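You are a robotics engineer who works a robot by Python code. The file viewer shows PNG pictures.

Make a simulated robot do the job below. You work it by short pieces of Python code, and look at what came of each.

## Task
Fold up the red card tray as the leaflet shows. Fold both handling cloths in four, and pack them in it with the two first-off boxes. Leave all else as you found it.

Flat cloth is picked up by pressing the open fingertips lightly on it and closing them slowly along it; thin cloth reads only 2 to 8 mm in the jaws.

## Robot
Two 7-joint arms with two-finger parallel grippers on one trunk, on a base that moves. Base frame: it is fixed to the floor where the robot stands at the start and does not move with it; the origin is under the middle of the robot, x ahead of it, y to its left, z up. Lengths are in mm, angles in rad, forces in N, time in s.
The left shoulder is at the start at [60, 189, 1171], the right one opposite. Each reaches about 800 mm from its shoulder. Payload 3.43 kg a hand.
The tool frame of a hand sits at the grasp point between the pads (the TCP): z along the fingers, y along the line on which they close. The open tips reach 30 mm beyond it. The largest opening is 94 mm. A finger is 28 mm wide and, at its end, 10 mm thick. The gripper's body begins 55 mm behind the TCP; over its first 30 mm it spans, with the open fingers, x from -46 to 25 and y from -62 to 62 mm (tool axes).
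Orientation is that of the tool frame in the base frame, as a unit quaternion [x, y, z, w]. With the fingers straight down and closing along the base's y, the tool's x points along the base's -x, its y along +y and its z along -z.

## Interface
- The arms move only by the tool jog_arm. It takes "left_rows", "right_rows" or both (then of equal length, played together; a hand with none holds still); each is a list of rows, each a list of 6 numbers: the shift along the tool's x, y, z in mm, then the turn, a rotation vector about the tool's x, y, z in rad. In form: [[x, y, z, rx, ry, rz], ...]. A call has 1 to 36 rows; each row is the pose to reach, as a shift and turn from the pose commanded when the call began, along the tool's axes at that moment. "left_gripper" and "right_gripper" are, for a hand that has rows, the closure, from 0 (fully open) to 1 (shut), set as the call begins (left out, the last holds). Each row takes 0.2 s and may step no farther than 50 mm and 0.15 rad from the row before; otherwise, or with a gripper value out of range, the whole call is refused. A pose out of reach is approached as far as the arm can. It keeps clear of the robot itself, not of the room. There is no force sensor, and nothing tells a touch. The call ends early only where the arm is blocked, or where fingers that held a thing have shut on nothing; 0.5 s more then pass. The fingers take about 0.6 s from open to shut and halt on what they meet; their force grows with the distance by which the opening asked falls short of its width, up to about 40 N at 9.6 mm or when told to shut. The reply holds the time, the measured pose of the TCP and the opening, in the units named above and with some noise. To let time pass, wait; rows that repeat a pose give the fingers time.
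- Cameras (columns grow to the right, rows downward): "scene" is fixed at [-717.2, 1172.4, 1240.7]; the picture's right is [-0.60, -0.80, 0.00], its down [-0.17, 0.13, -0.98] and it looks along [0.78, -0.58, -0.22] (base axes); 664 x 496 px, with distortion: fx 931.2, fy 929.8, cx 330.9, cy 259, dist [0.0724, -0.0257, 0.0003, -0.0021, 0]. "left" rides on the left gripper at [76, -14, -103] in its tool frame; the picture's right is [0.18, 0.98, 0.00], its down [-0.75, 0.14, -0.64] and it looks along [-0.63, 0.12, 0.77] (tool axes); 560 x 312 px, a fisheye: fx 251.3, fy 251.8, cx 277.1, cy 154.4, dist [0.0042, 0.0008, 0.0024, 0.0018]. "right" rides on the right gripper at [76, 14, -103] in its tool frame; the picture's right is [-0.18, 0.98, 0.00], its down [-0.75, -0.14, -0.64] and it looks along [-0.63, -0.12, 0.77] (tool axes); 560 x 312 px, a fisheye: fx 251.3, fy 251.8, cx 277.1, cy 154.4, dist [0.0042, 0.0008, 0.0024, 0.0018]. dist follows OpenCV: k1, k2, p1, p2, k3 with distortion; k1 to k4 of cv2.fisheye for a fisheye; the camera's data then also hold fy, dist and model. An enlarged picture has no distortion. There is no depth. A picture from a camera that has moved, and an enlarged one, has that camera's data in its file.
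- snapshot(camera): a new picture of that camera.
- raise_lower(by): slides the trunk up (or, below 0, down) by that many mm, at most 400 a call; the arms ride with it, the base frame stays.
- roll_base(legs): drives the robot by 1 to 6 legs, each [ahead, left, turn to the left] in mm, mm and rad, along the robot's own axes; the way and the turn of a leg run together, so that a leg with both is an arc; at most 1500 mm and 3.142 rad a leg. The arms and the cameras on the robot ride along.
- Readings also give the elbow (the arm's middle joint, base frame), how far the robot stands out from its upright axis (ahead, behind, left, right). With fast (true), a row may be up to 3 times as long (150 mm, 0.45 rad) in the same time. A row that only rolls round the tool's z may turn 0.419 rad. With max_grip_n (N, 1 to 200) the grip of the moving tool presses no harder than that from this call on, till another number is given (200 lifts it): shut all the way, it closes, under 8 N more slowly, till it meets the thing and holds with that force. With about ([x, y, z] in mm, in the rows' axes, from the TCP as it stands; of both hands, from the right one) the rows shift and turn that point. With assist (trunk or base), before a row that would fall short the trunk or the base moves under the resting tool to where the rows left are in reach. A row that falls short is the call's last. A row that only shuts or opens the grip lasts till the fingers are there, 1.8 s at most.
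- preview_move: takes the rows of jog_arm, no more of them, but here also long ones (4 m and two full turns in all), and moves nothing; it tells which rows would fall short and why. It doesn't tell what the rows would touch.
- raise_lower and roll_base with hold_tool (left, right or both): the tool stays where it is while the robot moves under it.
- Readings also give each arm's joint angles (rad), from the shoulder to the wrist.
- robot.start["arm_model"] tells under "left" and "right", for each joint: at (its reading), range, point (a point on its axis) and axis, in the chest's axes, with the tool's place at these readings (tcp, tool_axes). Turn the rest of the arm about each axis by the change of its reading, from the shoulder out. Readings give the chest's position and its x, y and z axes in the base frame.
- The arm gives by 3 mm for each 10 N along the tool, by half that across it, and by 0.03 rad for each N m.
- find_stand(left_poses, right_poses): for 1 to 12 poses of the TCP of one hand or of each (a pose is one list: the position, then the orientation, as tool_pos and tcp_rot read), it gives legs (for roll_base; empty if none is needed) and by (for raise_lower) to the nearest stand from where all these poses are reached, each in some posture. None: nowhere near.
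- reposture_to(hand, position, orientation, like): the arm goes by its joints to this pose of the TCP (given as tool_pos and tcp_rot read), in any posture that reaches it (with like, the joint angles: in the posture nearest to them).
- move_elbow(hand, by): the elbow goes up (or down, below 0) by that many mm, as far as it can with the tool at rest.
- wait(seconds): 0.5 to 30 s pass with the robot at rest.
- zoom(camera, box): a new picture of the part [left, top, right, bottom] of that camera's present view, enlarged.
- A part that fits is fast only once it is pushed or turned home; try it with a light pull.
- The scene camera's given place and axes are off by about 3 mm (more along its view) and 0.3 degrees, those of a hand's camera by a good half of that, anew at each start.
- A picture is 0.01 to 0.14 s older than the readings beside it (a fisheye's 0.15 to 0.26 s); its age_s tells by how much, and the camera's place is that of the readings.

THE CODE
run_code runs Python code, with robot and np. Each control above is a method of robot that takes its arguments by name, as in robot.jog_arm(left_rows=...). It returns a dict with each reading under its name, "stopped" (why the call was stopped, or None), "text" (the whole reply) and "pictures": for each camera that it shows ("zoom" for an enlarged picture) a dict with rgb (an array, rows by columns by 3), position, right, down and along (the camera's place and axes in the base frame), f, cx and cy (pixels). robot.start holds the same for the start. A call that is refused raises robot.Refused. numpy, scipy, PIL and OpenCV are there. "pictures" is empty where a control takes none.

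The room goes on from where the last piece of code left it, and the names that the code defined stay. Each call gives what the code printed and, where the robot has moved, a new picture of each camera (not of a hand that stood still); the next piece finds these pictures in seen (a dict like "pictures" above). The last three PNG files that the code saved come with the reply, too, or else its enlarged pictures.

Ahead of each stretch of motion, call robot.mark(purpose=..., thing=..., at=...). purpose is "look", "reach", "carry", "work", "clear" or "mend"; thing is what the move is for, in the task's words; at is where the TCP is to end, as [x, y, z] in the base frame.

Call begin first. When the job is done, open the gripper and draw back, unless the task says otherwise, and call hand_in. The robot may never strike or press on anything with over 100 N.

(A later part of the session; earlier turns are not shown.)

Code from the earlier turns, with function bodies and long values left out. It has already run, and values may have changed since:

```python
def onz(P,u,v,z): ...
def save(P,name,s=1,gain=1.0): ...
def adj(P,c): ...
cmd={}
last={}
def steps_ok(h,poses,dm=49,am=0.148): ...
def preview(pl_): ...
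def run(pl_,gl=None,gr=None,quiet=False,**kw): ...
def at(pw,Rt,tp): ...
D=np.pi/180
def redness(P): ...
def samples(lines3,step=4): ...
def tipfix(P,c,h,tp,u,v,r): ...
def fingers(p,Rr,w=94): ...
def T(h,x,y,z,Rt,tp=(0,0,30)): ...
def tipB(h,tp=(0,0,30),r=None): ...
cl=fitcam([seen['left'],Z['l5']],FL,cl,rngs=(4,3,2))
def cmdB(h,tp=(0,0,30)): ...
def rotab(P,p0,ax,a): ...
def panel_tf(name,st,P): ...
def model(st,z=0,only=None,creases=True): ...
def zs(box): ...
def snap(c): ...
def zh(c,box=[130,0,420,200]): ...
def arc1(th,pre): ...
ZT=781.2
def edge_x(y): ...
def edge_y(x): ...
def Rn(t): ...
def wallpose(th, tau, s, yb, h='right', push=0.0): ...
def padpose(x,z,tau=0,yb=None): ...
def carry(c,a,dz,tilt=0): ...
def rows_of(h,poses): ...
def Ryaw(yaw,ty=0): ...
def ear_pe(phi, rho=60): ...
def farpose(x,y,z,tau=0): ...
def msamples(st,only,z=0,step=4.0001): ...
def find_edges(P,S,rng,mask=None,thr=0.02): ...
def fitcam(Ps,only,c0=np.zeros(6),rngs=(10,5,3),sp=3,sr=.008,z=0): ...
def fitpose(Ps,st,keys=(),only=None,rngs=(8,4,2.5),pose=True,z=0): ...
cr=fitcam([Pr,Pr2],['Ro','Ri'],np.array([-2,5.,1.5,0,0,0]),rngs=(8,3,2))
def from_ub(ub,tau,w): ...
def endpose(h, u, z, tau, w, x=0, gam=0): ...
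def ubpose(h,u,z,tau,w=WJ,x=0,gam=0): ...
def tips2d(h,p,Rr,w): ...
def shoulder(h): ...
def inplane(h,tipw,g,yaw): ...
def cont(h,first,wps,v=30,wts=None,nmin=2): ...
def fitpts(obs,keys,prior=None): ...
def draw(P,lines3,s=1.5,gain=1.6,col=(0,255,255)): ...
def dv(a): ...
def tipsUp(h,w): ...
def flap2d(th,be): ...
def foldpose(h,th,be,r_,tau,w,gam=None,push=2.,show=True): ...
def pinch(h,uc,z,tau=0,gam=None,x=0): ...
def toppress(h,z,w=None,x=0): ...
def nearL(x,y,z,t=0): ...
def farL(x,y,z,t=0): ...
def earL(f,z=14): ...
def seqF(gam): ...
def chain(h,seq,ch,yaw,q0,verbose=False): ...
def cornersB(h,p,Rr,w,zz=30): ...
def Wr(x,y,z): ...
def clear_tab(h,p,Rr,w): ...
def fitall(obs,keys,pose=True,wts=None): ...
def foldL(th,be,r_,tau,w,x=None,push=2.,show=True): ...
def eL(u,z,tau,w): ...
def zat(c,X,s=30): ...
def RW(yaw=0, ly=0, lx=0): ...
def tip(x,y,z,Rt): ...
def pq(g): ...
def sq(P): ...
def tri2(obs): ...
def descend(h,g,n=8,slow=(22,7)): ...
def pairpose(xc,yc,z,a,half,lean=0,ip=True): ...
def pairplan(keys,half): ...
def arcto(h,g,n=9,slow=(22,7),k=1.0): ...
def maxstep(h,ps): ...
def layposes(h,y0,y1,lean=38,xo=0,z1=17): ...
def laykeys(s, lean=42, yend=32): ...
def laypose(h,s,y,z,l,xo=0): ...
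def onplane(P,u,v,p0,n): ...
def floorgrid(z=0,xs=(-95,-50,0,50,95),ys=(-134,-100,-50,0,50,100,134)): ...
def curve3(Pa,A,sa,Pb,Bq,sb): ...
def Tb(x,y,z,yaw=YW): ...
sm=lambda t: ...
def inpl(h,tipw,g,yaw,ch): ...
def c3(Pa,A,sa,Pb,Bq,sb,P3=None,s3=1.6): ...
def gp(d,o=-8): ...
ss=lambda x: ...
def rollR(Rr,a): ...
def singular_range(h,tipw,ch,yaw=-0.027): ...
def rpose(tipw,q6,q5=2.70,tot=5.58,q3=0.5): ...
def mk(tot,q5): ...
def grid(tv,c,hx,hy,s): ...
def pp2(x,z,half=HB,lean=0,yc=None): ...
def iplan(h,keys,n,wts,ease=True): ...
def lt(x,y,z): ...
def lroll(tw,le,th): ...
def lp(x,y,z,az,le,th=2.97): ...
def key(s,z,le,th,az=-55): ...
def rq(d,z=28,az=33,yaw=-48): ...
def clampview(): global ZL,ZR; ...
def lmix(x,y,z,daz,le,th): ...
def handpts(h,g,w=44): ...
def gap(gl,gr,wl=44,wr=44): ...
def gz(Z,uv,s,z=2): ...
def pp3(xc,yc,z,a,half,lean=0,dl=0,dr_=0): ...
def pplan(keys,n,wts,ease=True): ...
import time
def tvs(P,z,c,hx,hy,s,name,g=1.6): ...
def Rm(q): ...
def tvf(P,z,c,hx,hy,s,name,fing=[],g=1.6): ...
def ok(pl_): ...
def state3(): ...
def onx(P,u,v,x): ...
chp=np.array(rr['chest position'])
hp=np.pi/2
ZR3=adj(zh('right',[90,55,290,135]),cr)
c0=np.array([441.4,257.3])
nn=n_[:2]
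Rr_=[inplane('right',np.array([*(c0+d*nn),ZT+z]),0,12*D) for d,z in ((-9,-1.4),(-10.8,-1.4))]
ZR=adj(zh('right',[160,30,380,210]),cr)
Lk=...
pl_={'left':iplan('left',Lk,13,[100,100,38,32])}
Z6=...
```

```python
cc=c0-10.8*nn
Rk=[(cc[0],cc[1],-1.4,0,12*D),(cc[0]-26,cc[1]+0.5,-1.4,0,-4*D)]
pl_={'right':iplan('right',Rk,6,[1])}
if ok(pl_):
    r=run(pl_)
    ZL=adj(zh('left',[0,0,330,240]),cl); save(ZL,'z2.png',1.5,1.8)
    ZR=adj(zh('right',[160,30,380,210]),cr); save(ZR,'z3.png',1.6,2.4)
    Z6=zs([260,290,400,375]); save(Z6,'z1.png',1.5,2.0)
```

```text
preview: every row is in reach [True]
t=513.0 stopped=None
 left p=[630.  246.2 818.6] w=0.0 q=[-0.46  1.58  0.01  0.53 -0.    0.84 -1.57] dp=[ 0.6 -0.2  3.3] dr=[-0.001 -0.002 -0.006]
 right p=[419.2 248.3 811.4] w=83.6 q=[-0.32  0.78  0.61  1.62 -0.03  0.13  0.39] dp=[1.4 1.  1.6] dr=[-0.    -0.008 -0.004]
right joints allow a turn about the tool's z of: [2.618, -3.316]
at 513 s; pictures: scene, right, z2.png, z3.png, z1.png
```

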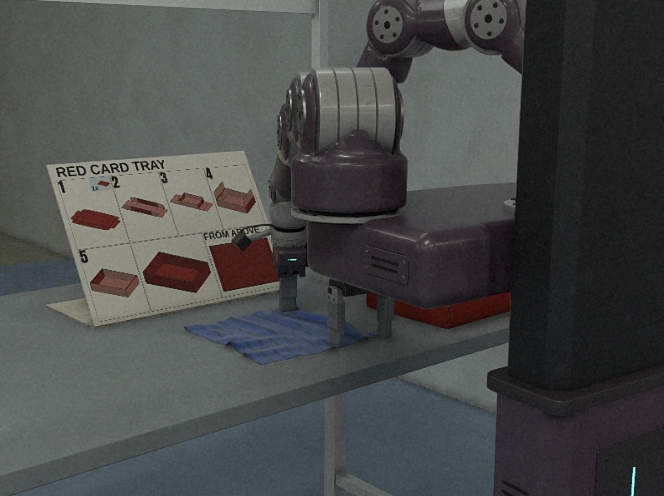

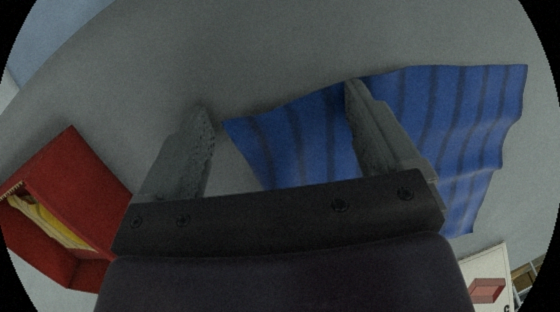

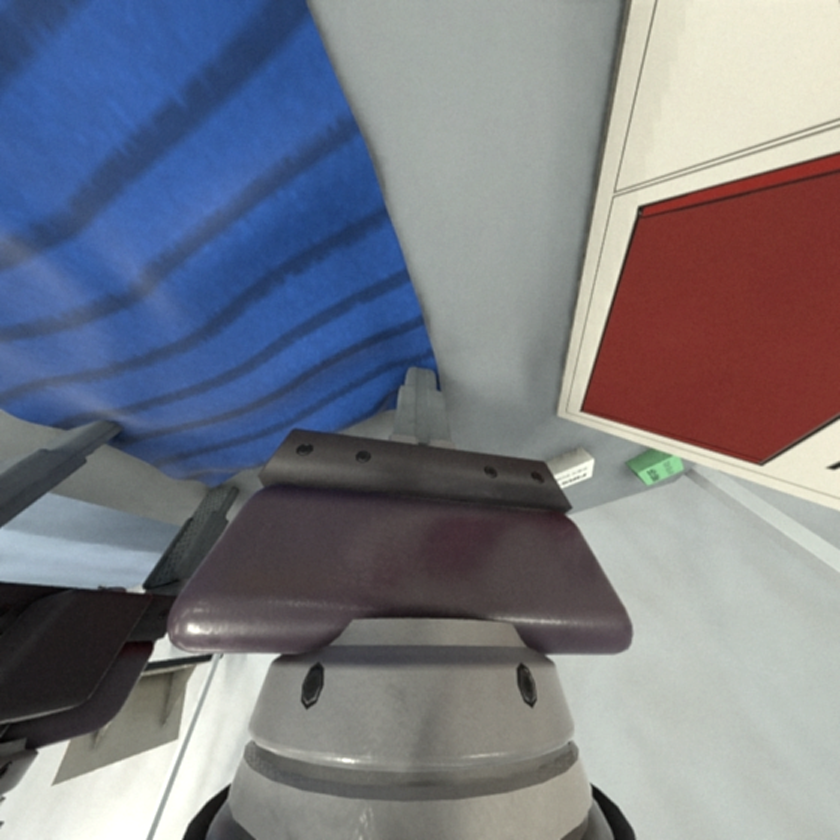

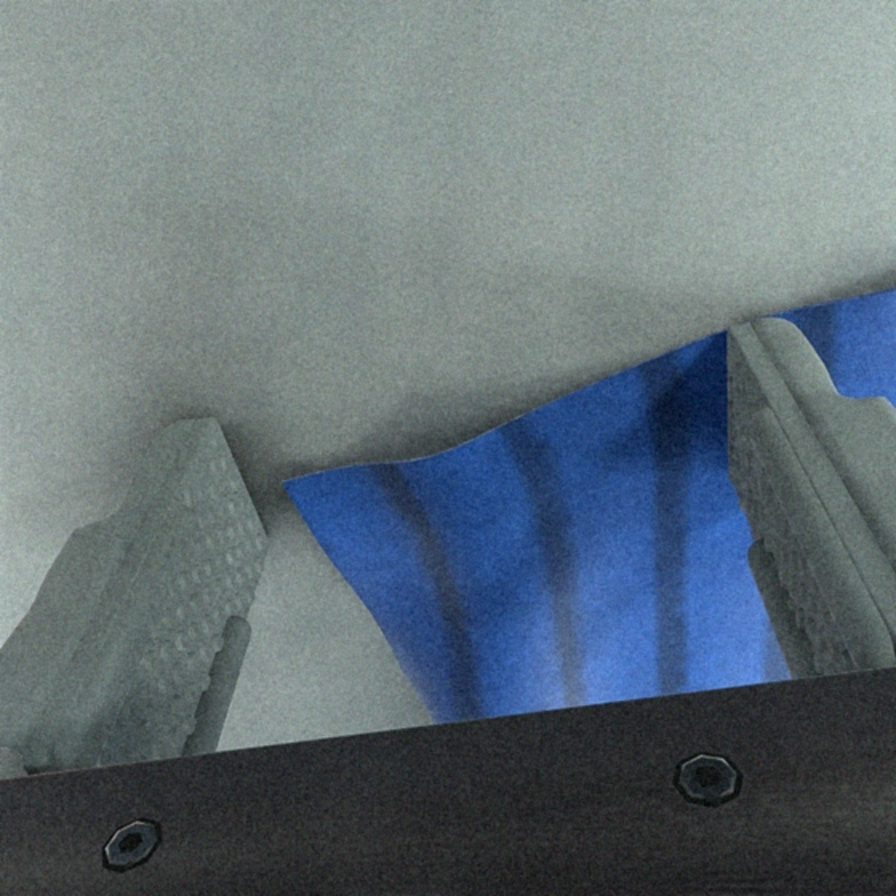

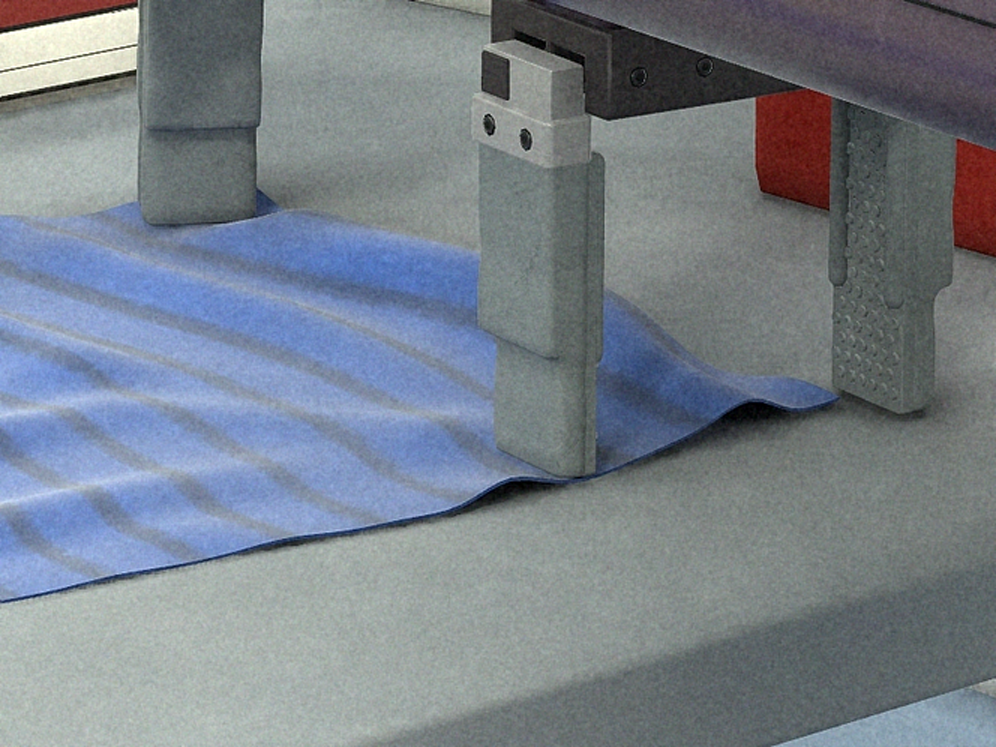

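```python
Lk=[(634,244,4.6,10,-hp-0.48),(633,246,24,10,-hp-0.46),(612,290,52,7,-hp-0.3),(560,380,60,2,-hp-0.08),(527,425,54,0,-hp),(527,425,54,0,-hp)]
Rk=[(cc[0]-26,cc[1]+0.5,-1.4,0,-4*D),(419,248,20,0,0.02),(432,246,42,0,0.4),(470,246,52,0,0.95),(510,250,52,0,1.42),(526,252,50,0,hp)]
for n in range(12,26):
    pl_={'left':iplan('left',Lk,n,[0.7,1,1.2,1,0.5]),'right':iplan('right',Rk,n,[0.7,1,1.2,1,0.5])}
    if all(steps_ok(h,pl_[h],49) for h in pl_): break
print(n,[round(gap(a,b,54,70)) for a,b in zip(pl_['left'],pl_['right'])])
if ok(pl_):
    robot.mark(purpose='reach',thing='blue handling cloth (middle line)',at=[527,425,814.2])
    r=run({h:pl_[h][:3] for h in pl_},quiet=True)
    r=run({h:pl_[h][3:] for h in pl_},gl=1-54/94,gr=1-54/94)
    ZL=adj(zh('left',[100,0,460,230]),cl); ZR=adj(zh('right',[100,0,460,230]),cr)
    tvf(ZL,ZT+3,(530,390),140,90,3.2,'t2.png'); tvf(ZR,ZT+3,(530,280),140,90,3.2,'t1.png')
    Z=zs([170,280,390,390]); save(Z,'z1.png',1.5,1.7)
```

```text
18 [68, 68, 68, 66, 62, 56, 49, 44, 39, 39, 42, 48, 57, 67, 73, 75, 76, 77]
preview: every row is in reach [True, True]
t=517.6 stopped=None
 left p=[527.3 424.9 865.4] w=54.4 q=[-0.21  0.82  0.46  1.35 -0.01  0.5  -1.32] dp=[ 0.3 -0.1  0.2] dr=[ 0.003 -0.003  0.   ]
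 right p=[526.1 252.1 860.6] w=53.6 q=[-0.26  0.88  0.41  1.34 -0.    0.51 -1.34] dp=[ 0.1  0.1 -0.6] dr=[-0.    -0.003 -0.003]
left joints allow a turn about the tool's z of: [1.571, -4.189] right joints allow a turn about the tool's z of: [4.363, -1.571]
at 518 s; pictures: scene, right, left, t2.png, t1.png, z1.png
```

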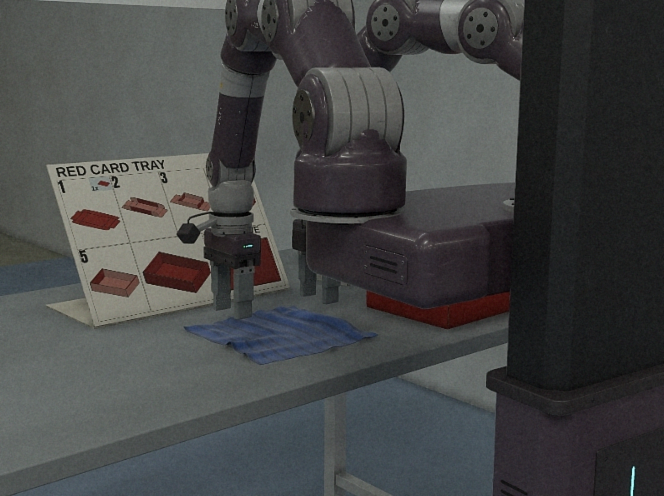

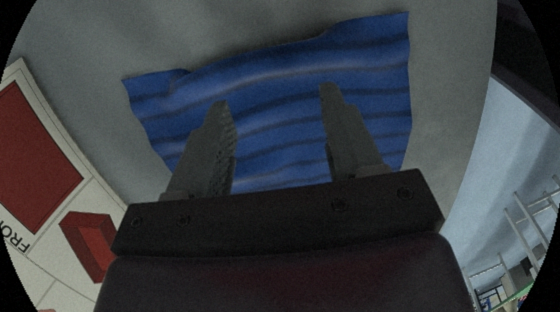

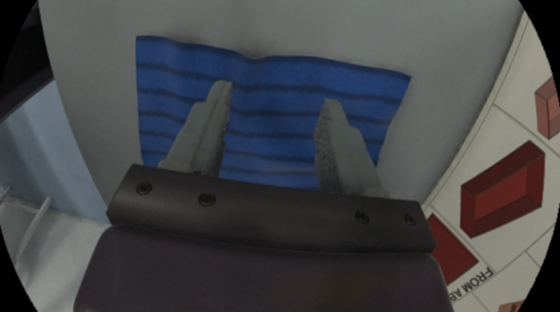

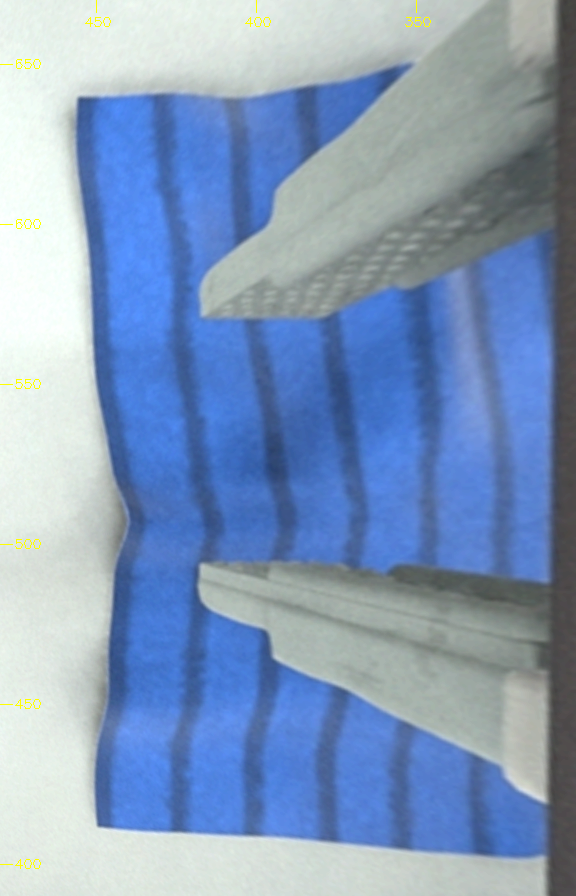

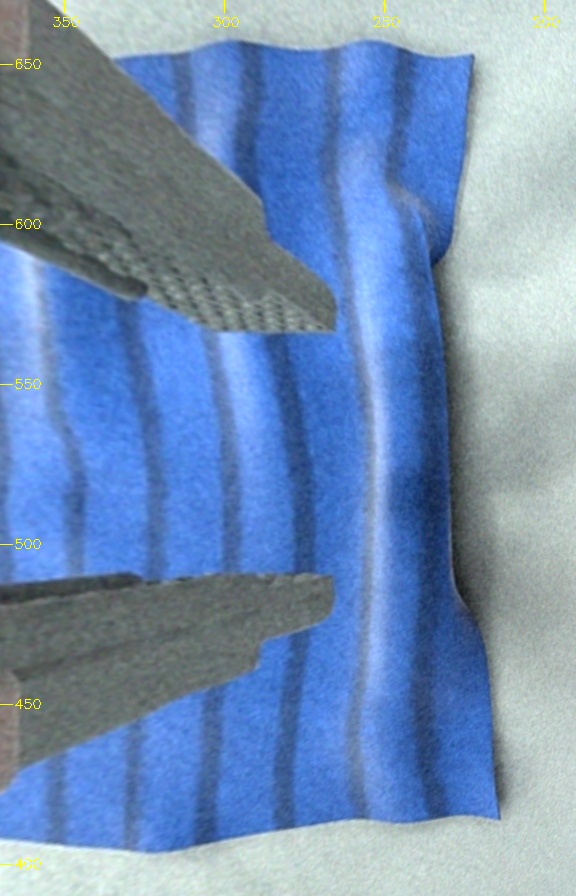

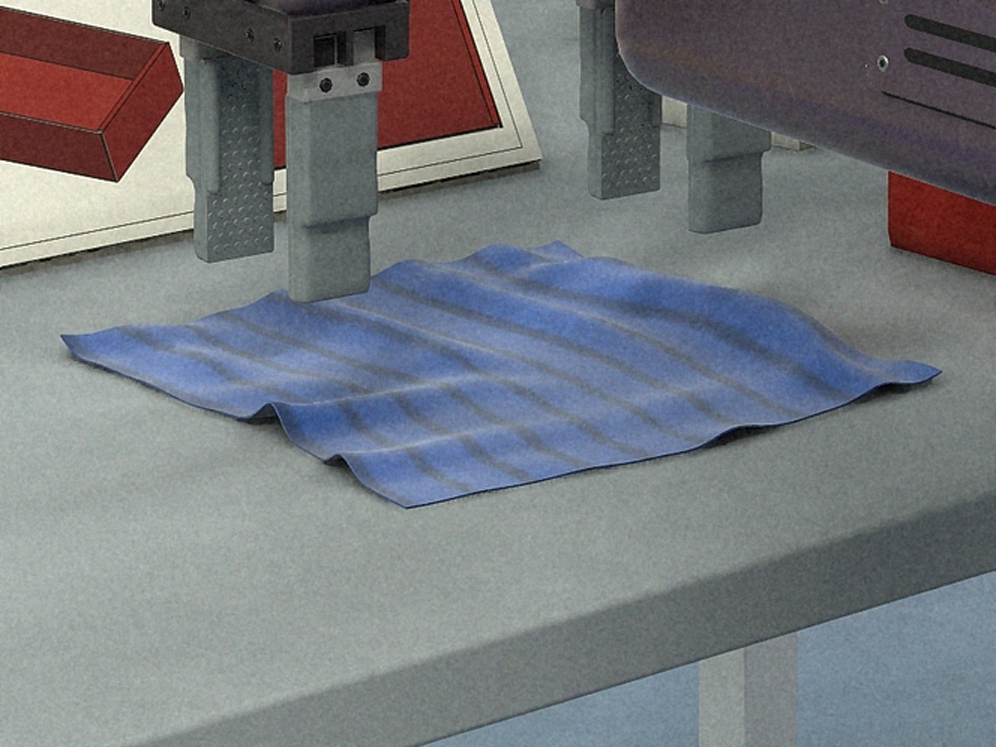

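```python
a3=3*D
Lk=[(527,425,54,0,-hp),(524,425,24,0,-hp+a3),(523.5,425,2.5,0,-hp+a3)]
Rk=[(526,252,50,0,hp),(534,261,22,0,hp+a3),(535.5,262,-1.7,0,hp+a3)]
pl_={'left':iplan('left',Lk,6,[1,1.2]),'right':iplan('right',Rk,6,[1,1.2])}
if ok(pl_):
    r=run(pl_)
    ZL=adj(zh('left',[60,0,500,230]),cl); ZR=adj(zh('right',[60,0,500,230]),cr)
    tvf(ZL,ZT+2,(530,410),140,70,3.4,'t2.png'); tvf(ZR,ZT+2,(530,270),140,70,3.4,'t1.png')
    Z=zs([170,280,390,390]); save(Z,'z1.png',1.5,1.7)
```

```text
preview: every row is in reach [True, True]
t=519.1 stopped=None
 left p=[524.  425.4 816.4] w=54.4 q=[-0.21  0.95  0.48  1.27 -0.    0.44 -1.28] dp=[0.5 0.4 2.7] dr=[ 0.    -0.003 -0.   ]
 right p=[537.  262.5 812.3] w=53.6 q=[-0.28  1.06  0.39  1.19 -0.01  0.5  -1.37] dp=[1.5 0.5 2.8] dr=[-0.004 -0.007 -0.001]
left joints allow a turn about the tool's z of: [1.745, -4.189] right joints allow a turn about the tool's z of: [4.363, -1.571]
at 519 s; pictures: scene, right, left, t2.png, t1.png, z1.png
```

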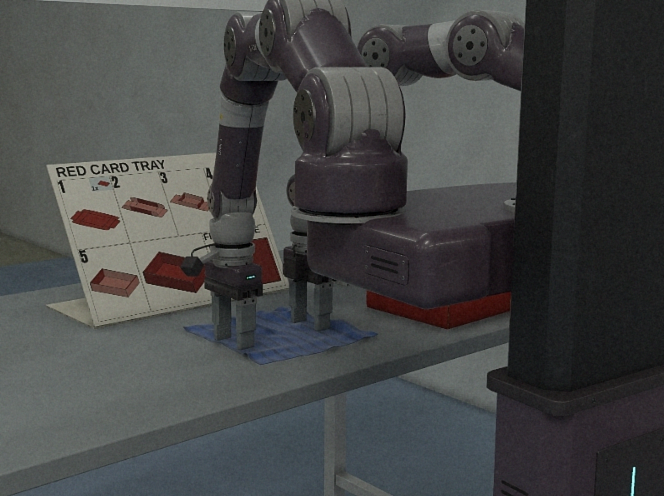

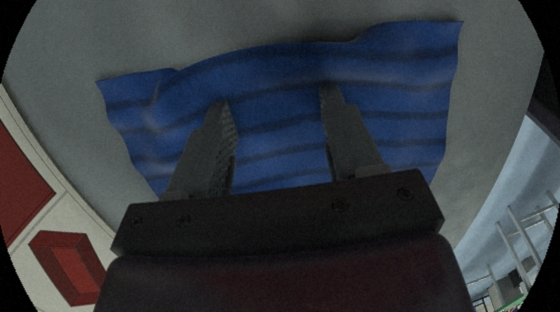

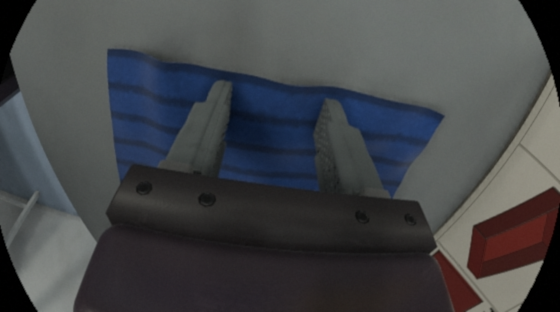

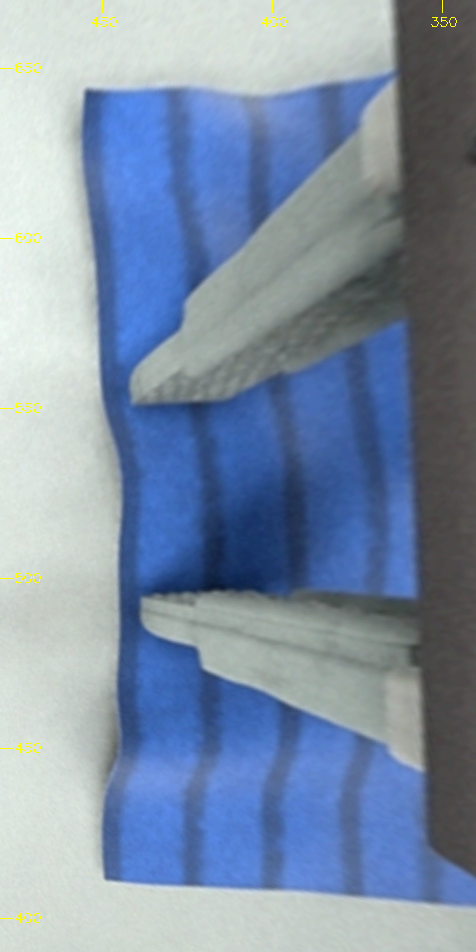

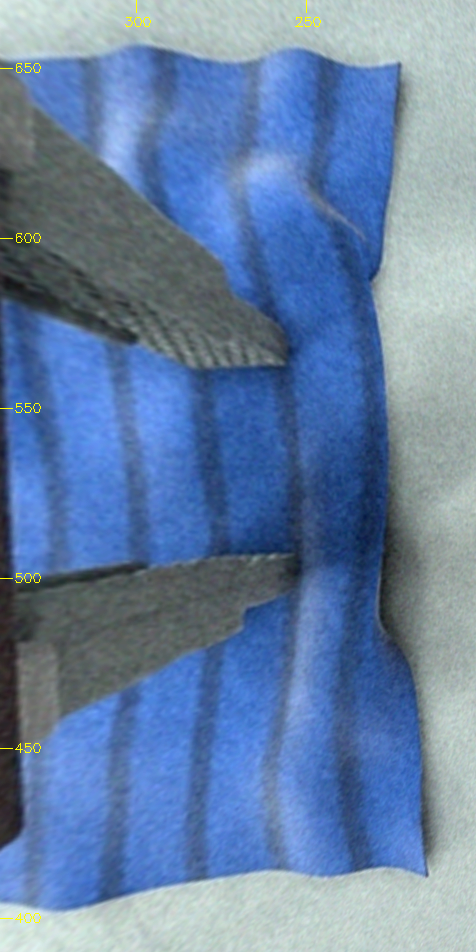

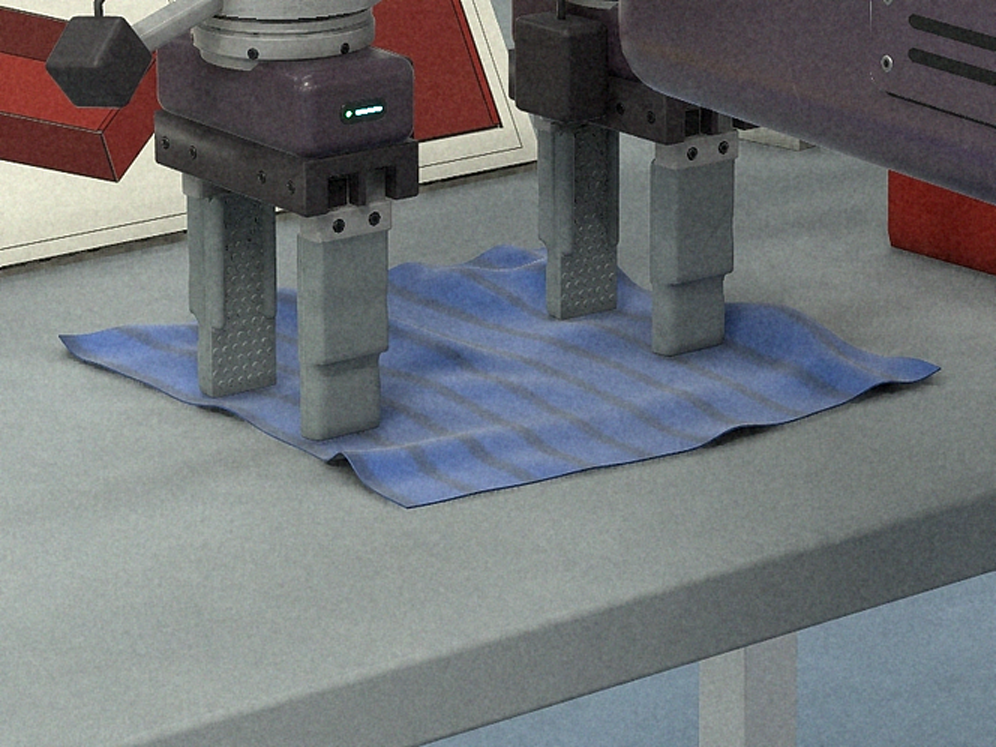

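```python
robot.mark(purpose='work',thing='blue handling cloth (first fold)',at=[523.5,425,813.7])
r=run({h:[cmd[h]]*20 for h in('left','right')},gl=1,gr=1,max_grip_n=7.5)
ZL=adj(zh('left',[130,0,430,200]),cl); save(ZL,'z2.png',1.5,1.7)
ZR=adj(zh('right',[130,0,430,200]),cr); save(ZR,'z3.png',1.5,2.0)
Z=zs([170,280,390,390]); save(Z,'z1.png',1.5,1.7)
```

```text
t=526.7 stopped=None
 left p=[524.5 425.1 816.3] w=2.4 q=[-0.21  0.95  0.48  1.28 -0.    0.42 -1.28] dp=[1.  0.1 2.6] dr=[-0.001 -0.01  -0.   ]
 right p=[537.4 262.6 812.3] w=9.6 q=[-0.28  1.05  0.39  1.19 -0.01  0.5  -1.37] dp=[1.9 0.6 2.8] dr=[-0.001 -0.013 -0.   ]
left joints allow a turn about the tool's z of: [1.745, -4.189] right joints allow a turn about the tool's z of: [4.363, -1.571]
at 527 s; pictures: scene, right, left, z2.png, z3.png, z1.png
```

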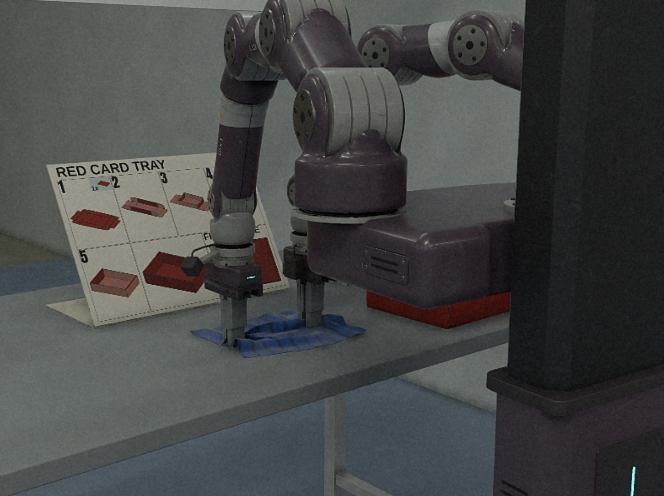

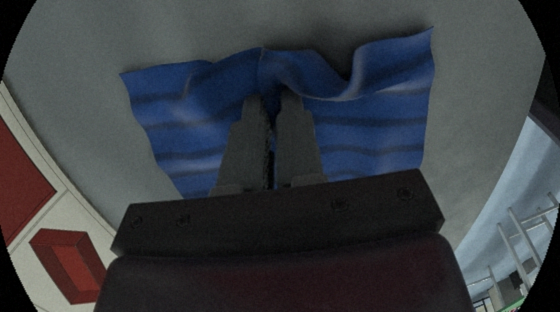

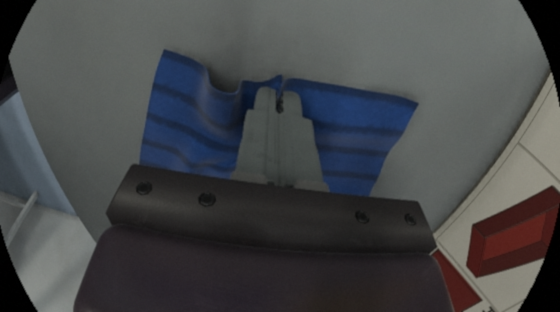

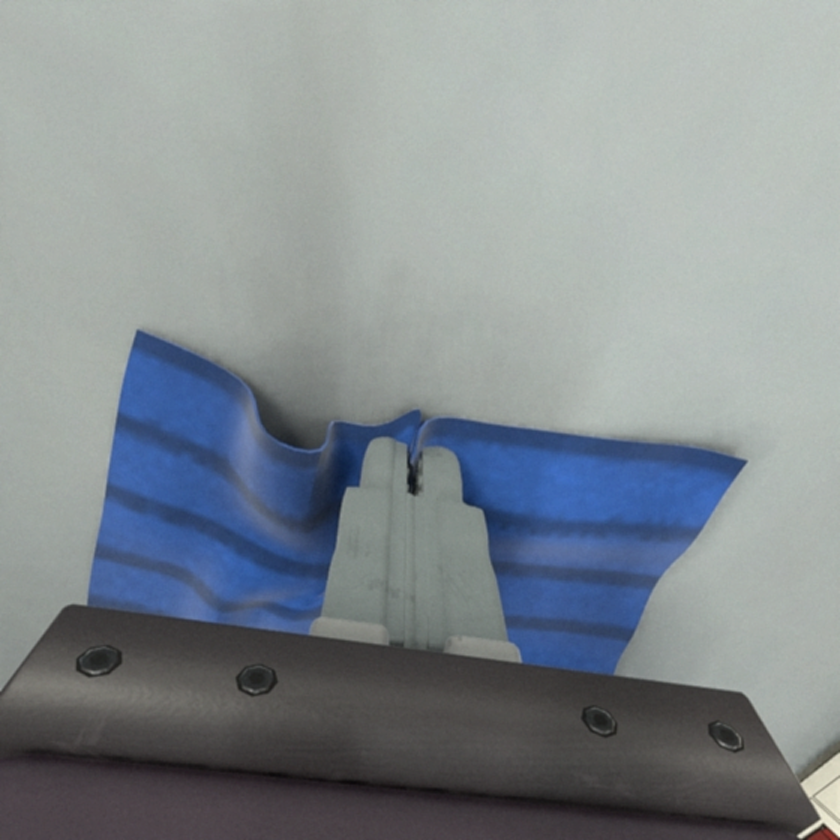

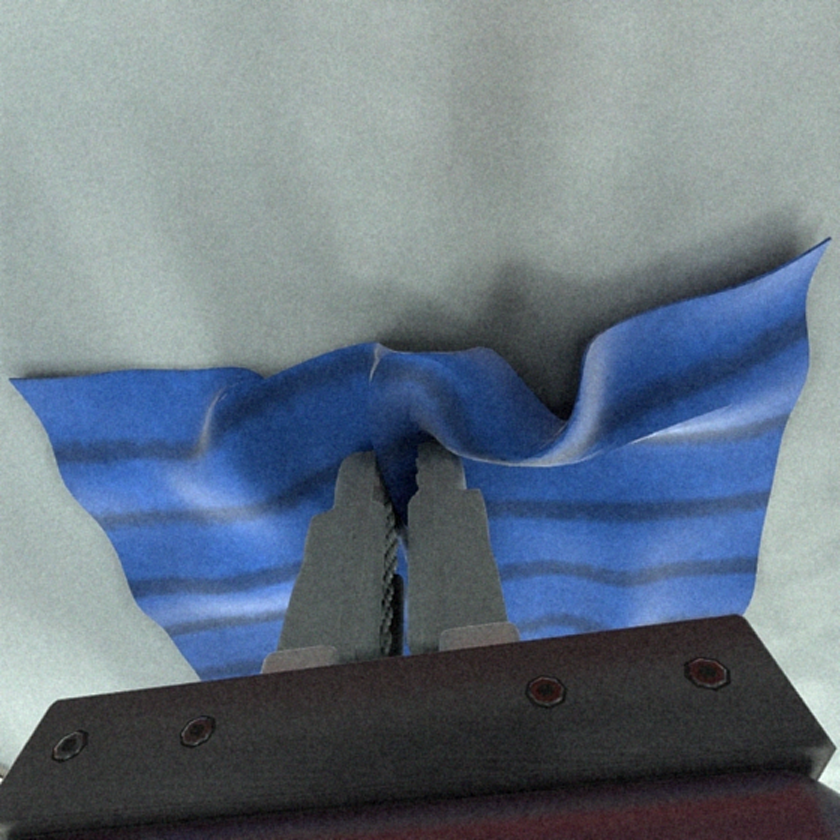

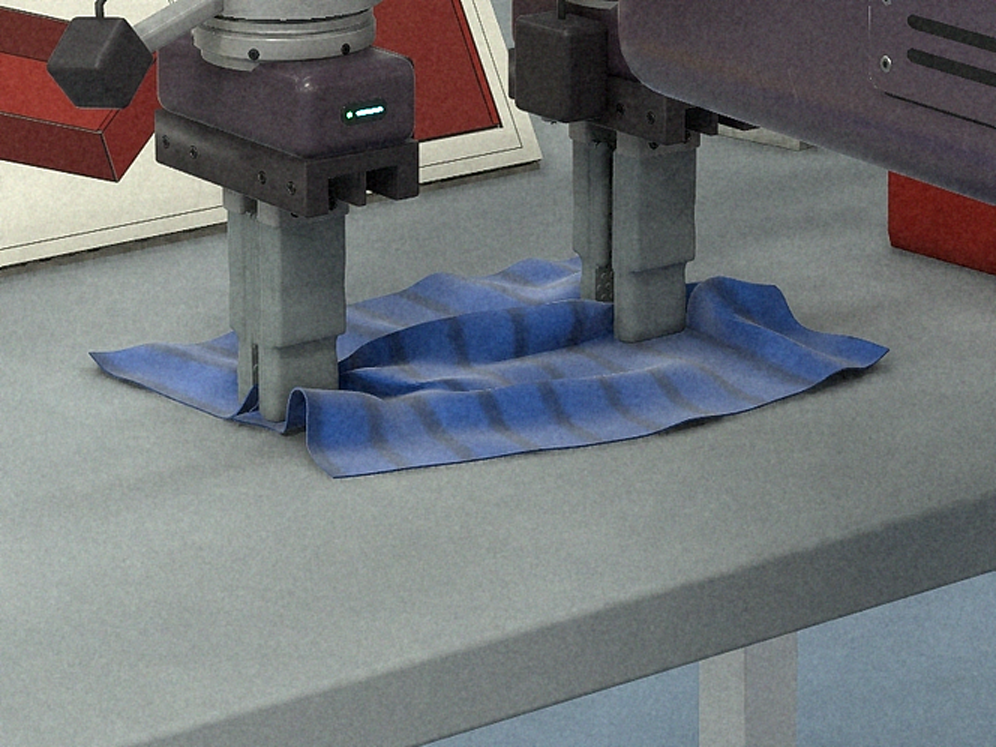

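```python
tvf(ZL,ZT+2,(530,410),140,70,3.4,'t2.png'); tvf(ZR,ZT+2,(530,270),140,70,3.4,'t1.png')
print('Lnear',tri2([(Z,334/1.5,477/1.5),(ZL,137/1.5,330/1.5)]))
print('Lfar',tri2([(Z,90/1.5,352/1.5),(ZL,747/1.5,460/1.5)]))
print('Lhump',tri2([(Z,300/1.5,390/1.5),(ZL,310/1.5,449/1.5)]))
print('Rnear',tri2([(Z,889/1.5,349/1.5),(ZR,831/1.5,238/1.5)]))
print('Rfar',onz(ZR,9/1.5,379/1.5,ZT+3))
Z6=zs([205,325,255,365]); save(Z6,'z1.png',1.5,2.0)
```

```text
Lnear (array([452.023, 450.885, 782.628]), np.float64(0.880253664953842))
Lfar (array([610.986, 457.549, 789.858]), np.float64(1.3026118803868565))
Lhump (array([496.777, 437.479, 799.263]), np.float64(1.7318970862982754))
Rnear (array([439.479, 217.747, 789.642]), np.float64(0.5196630703492933))
Rfar [628.96  223.032 784.2  ]
at 527 s; pictures: t2.png, t1.png, z1.png
```

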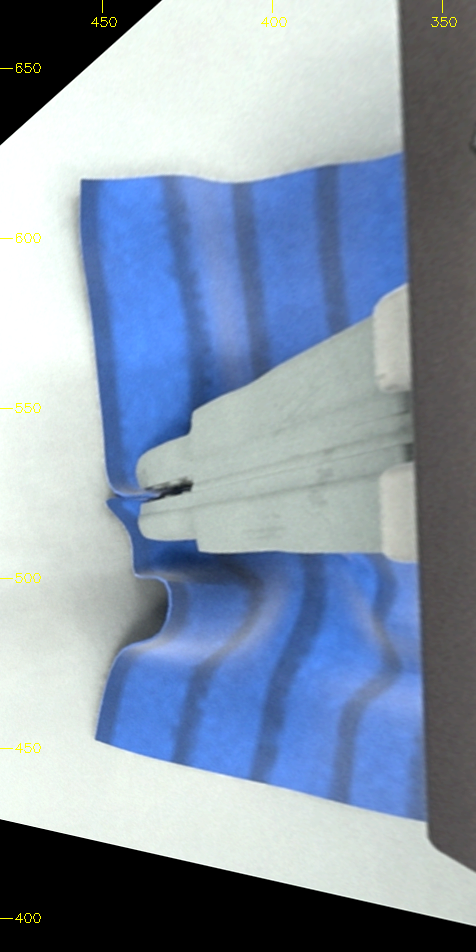

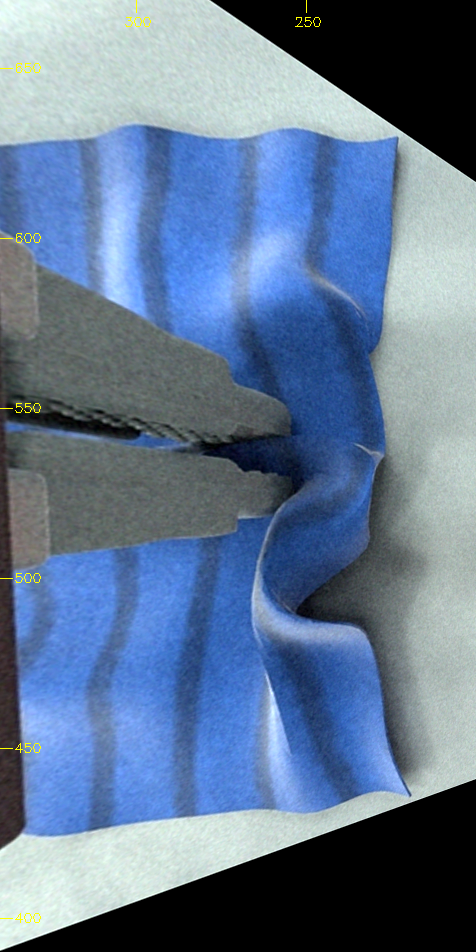

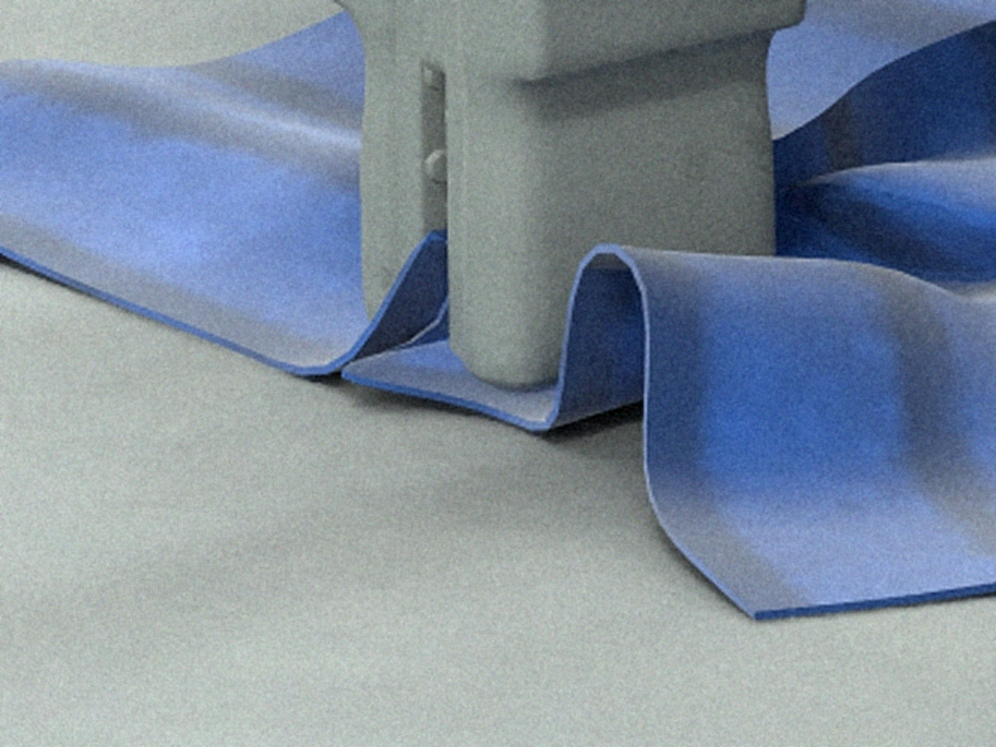

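```python
L=[inplane('left',np.array([523.5,425,ZT+z]),0,-hp+a3) for z in (4.5,6,7)]
Rr_=[inplane('right',np.array([535.5,262,ZT+z]),0,hp+a3) for z in (0.5,2,3)]
r=run({'left':L,'right':Rr_},gl=1,gr=1,max_grip_n=20)
ZR=adj(zh('right',[200,30,360,170]),cr); save(ZR,'z3.png',1.5,2.4)
Z6=zs([285,295,345,340]); save(Z6,'z1.png',1.5,2.0)
```

```text
t=528.0 stopped=None
 left p=[524.1 425.3 817.8] w=2.4 q=[-0.21  0.94  0.48  1.29  0.    0.42 -1.28] dp=[ 0.6  0.3 -0.4] dr=[-0.004 -0.007  0.001]
 right p=[536.  261.9 813.8] w=2.0 q=[-0.27  1.04  0.39  1.2   0.    0.5  -1.38] dp=[ 0.5 -0.1 -0.4] dr=[ 0.004 -0.001 -0.   ]
left joints allow a turn about the tool's z of: [1.745, -4.189] right joints allow a turn about the tool's z of: [4.363, -1.571]
at 528 s; pictures: scene, right, z3.png, z1.png
```

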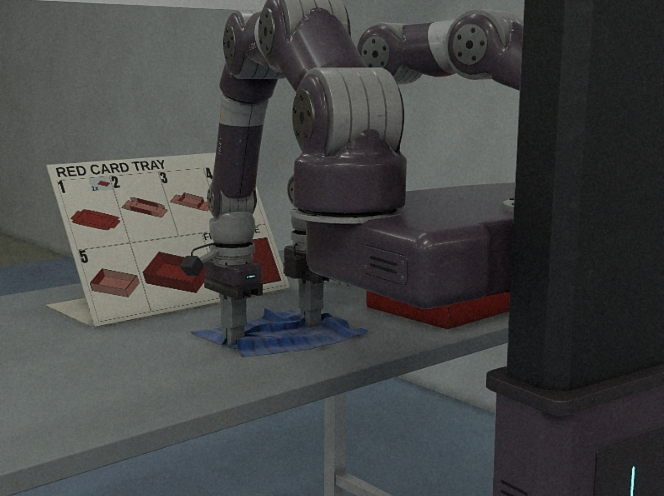

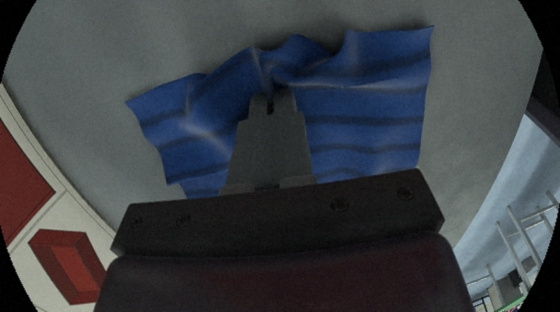

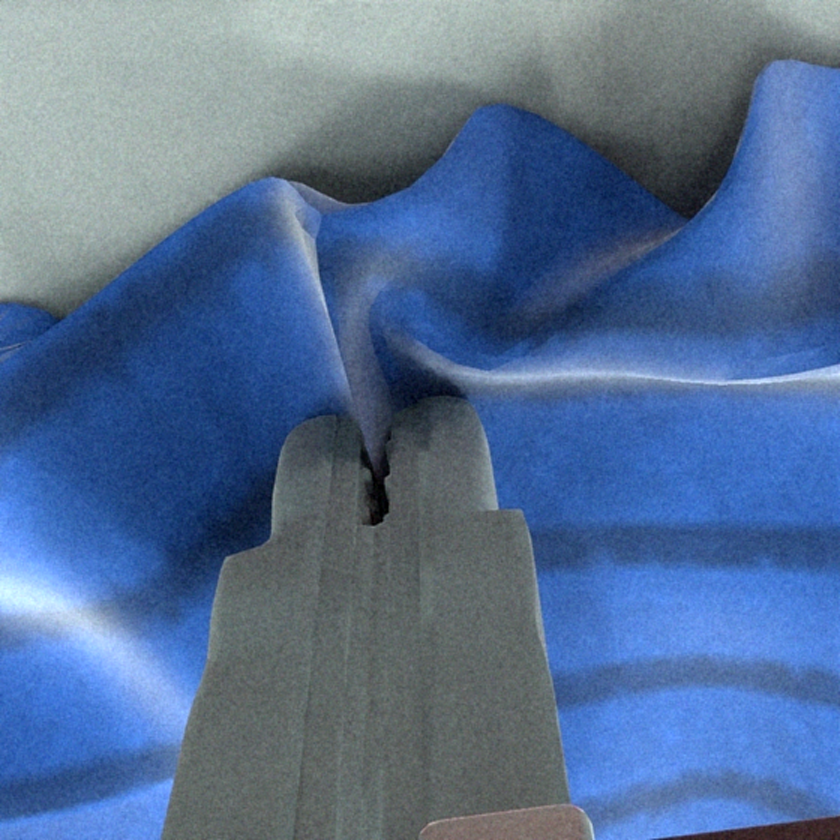

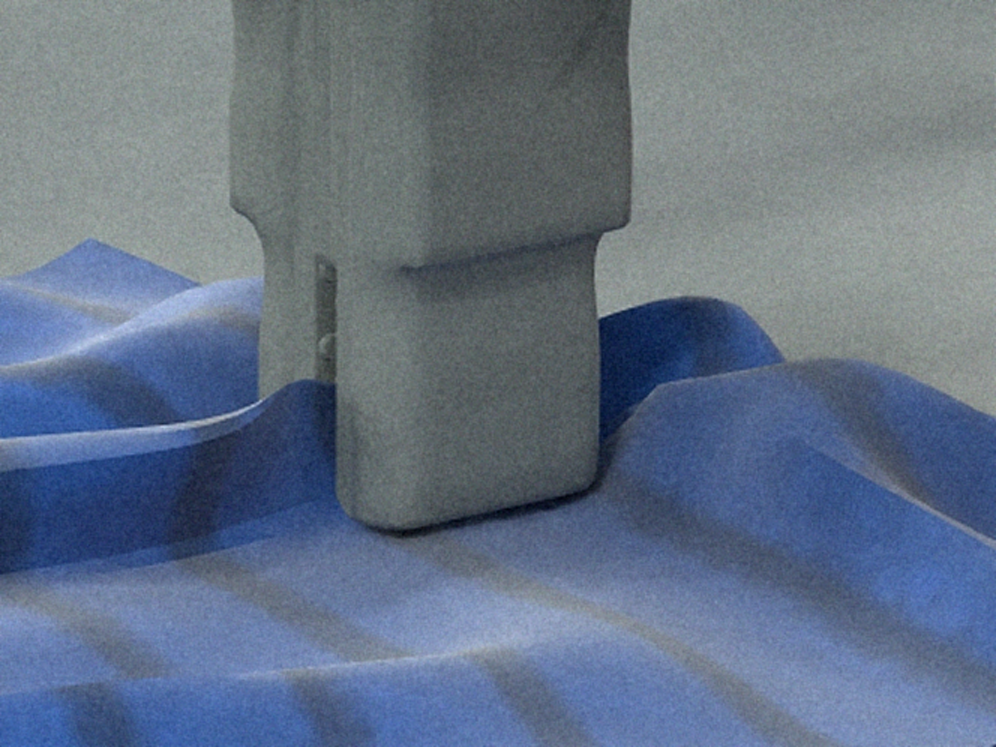

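```python
s0=(529.5,343.5,2.8,4.2*D,81.7,0,-1.2*D,-1.2*D)
keys=[s0,(530,343.5,30,3.5*D,81.7,0,-1*D,-1*D),(534,344,85,1.5*D,81.7,1,0,0),(540,345,128,0,81.7,3,0,0)]
pl_=pplan(keys,9,[30,52,46])
if ok(pl_):
    r=run(pl_); time.sleep(1.5)
    ZL=adj(zh('left',[190,0,370,150]),cl); save(ZL,'z2.png',1.5,1.7)
    ZR=adj(zh('right',[190,0,370,150]),cr); save(ZR,'z3.png',1.5,2.0)
    Z=zs([195,240,345,350]); save(Z,'z1.png',1.5,1.8)
```

```text
preview: every row is in reach [True, True]
t=530.2 stopped=None
 left p=[537.3 427.  944.2] w=2.4 q=[-0.2   0.63  0.44  1.45 -0.    0.57 -1.34] dp=[-1.2 -0.1  0.5] dr=[ 0.    -0.008  0.   ]
 right p=[538.9 263.5 938.9] w=2.0 q=[-0.28  0.71  0.37  1.4  -0.    0.61 -1.32] dp=[ 0.4  0.6 -0.3] dr=[-0.003  0.001 -0.   ]
left joints allow a turn about the tool's z of: [1.571, -4.363] right joints allow a turn about the tool's z of: [4.189, -1.571]
at 532 s; pictures: scene, right, left, z2.png, z3.png, z1.png
```

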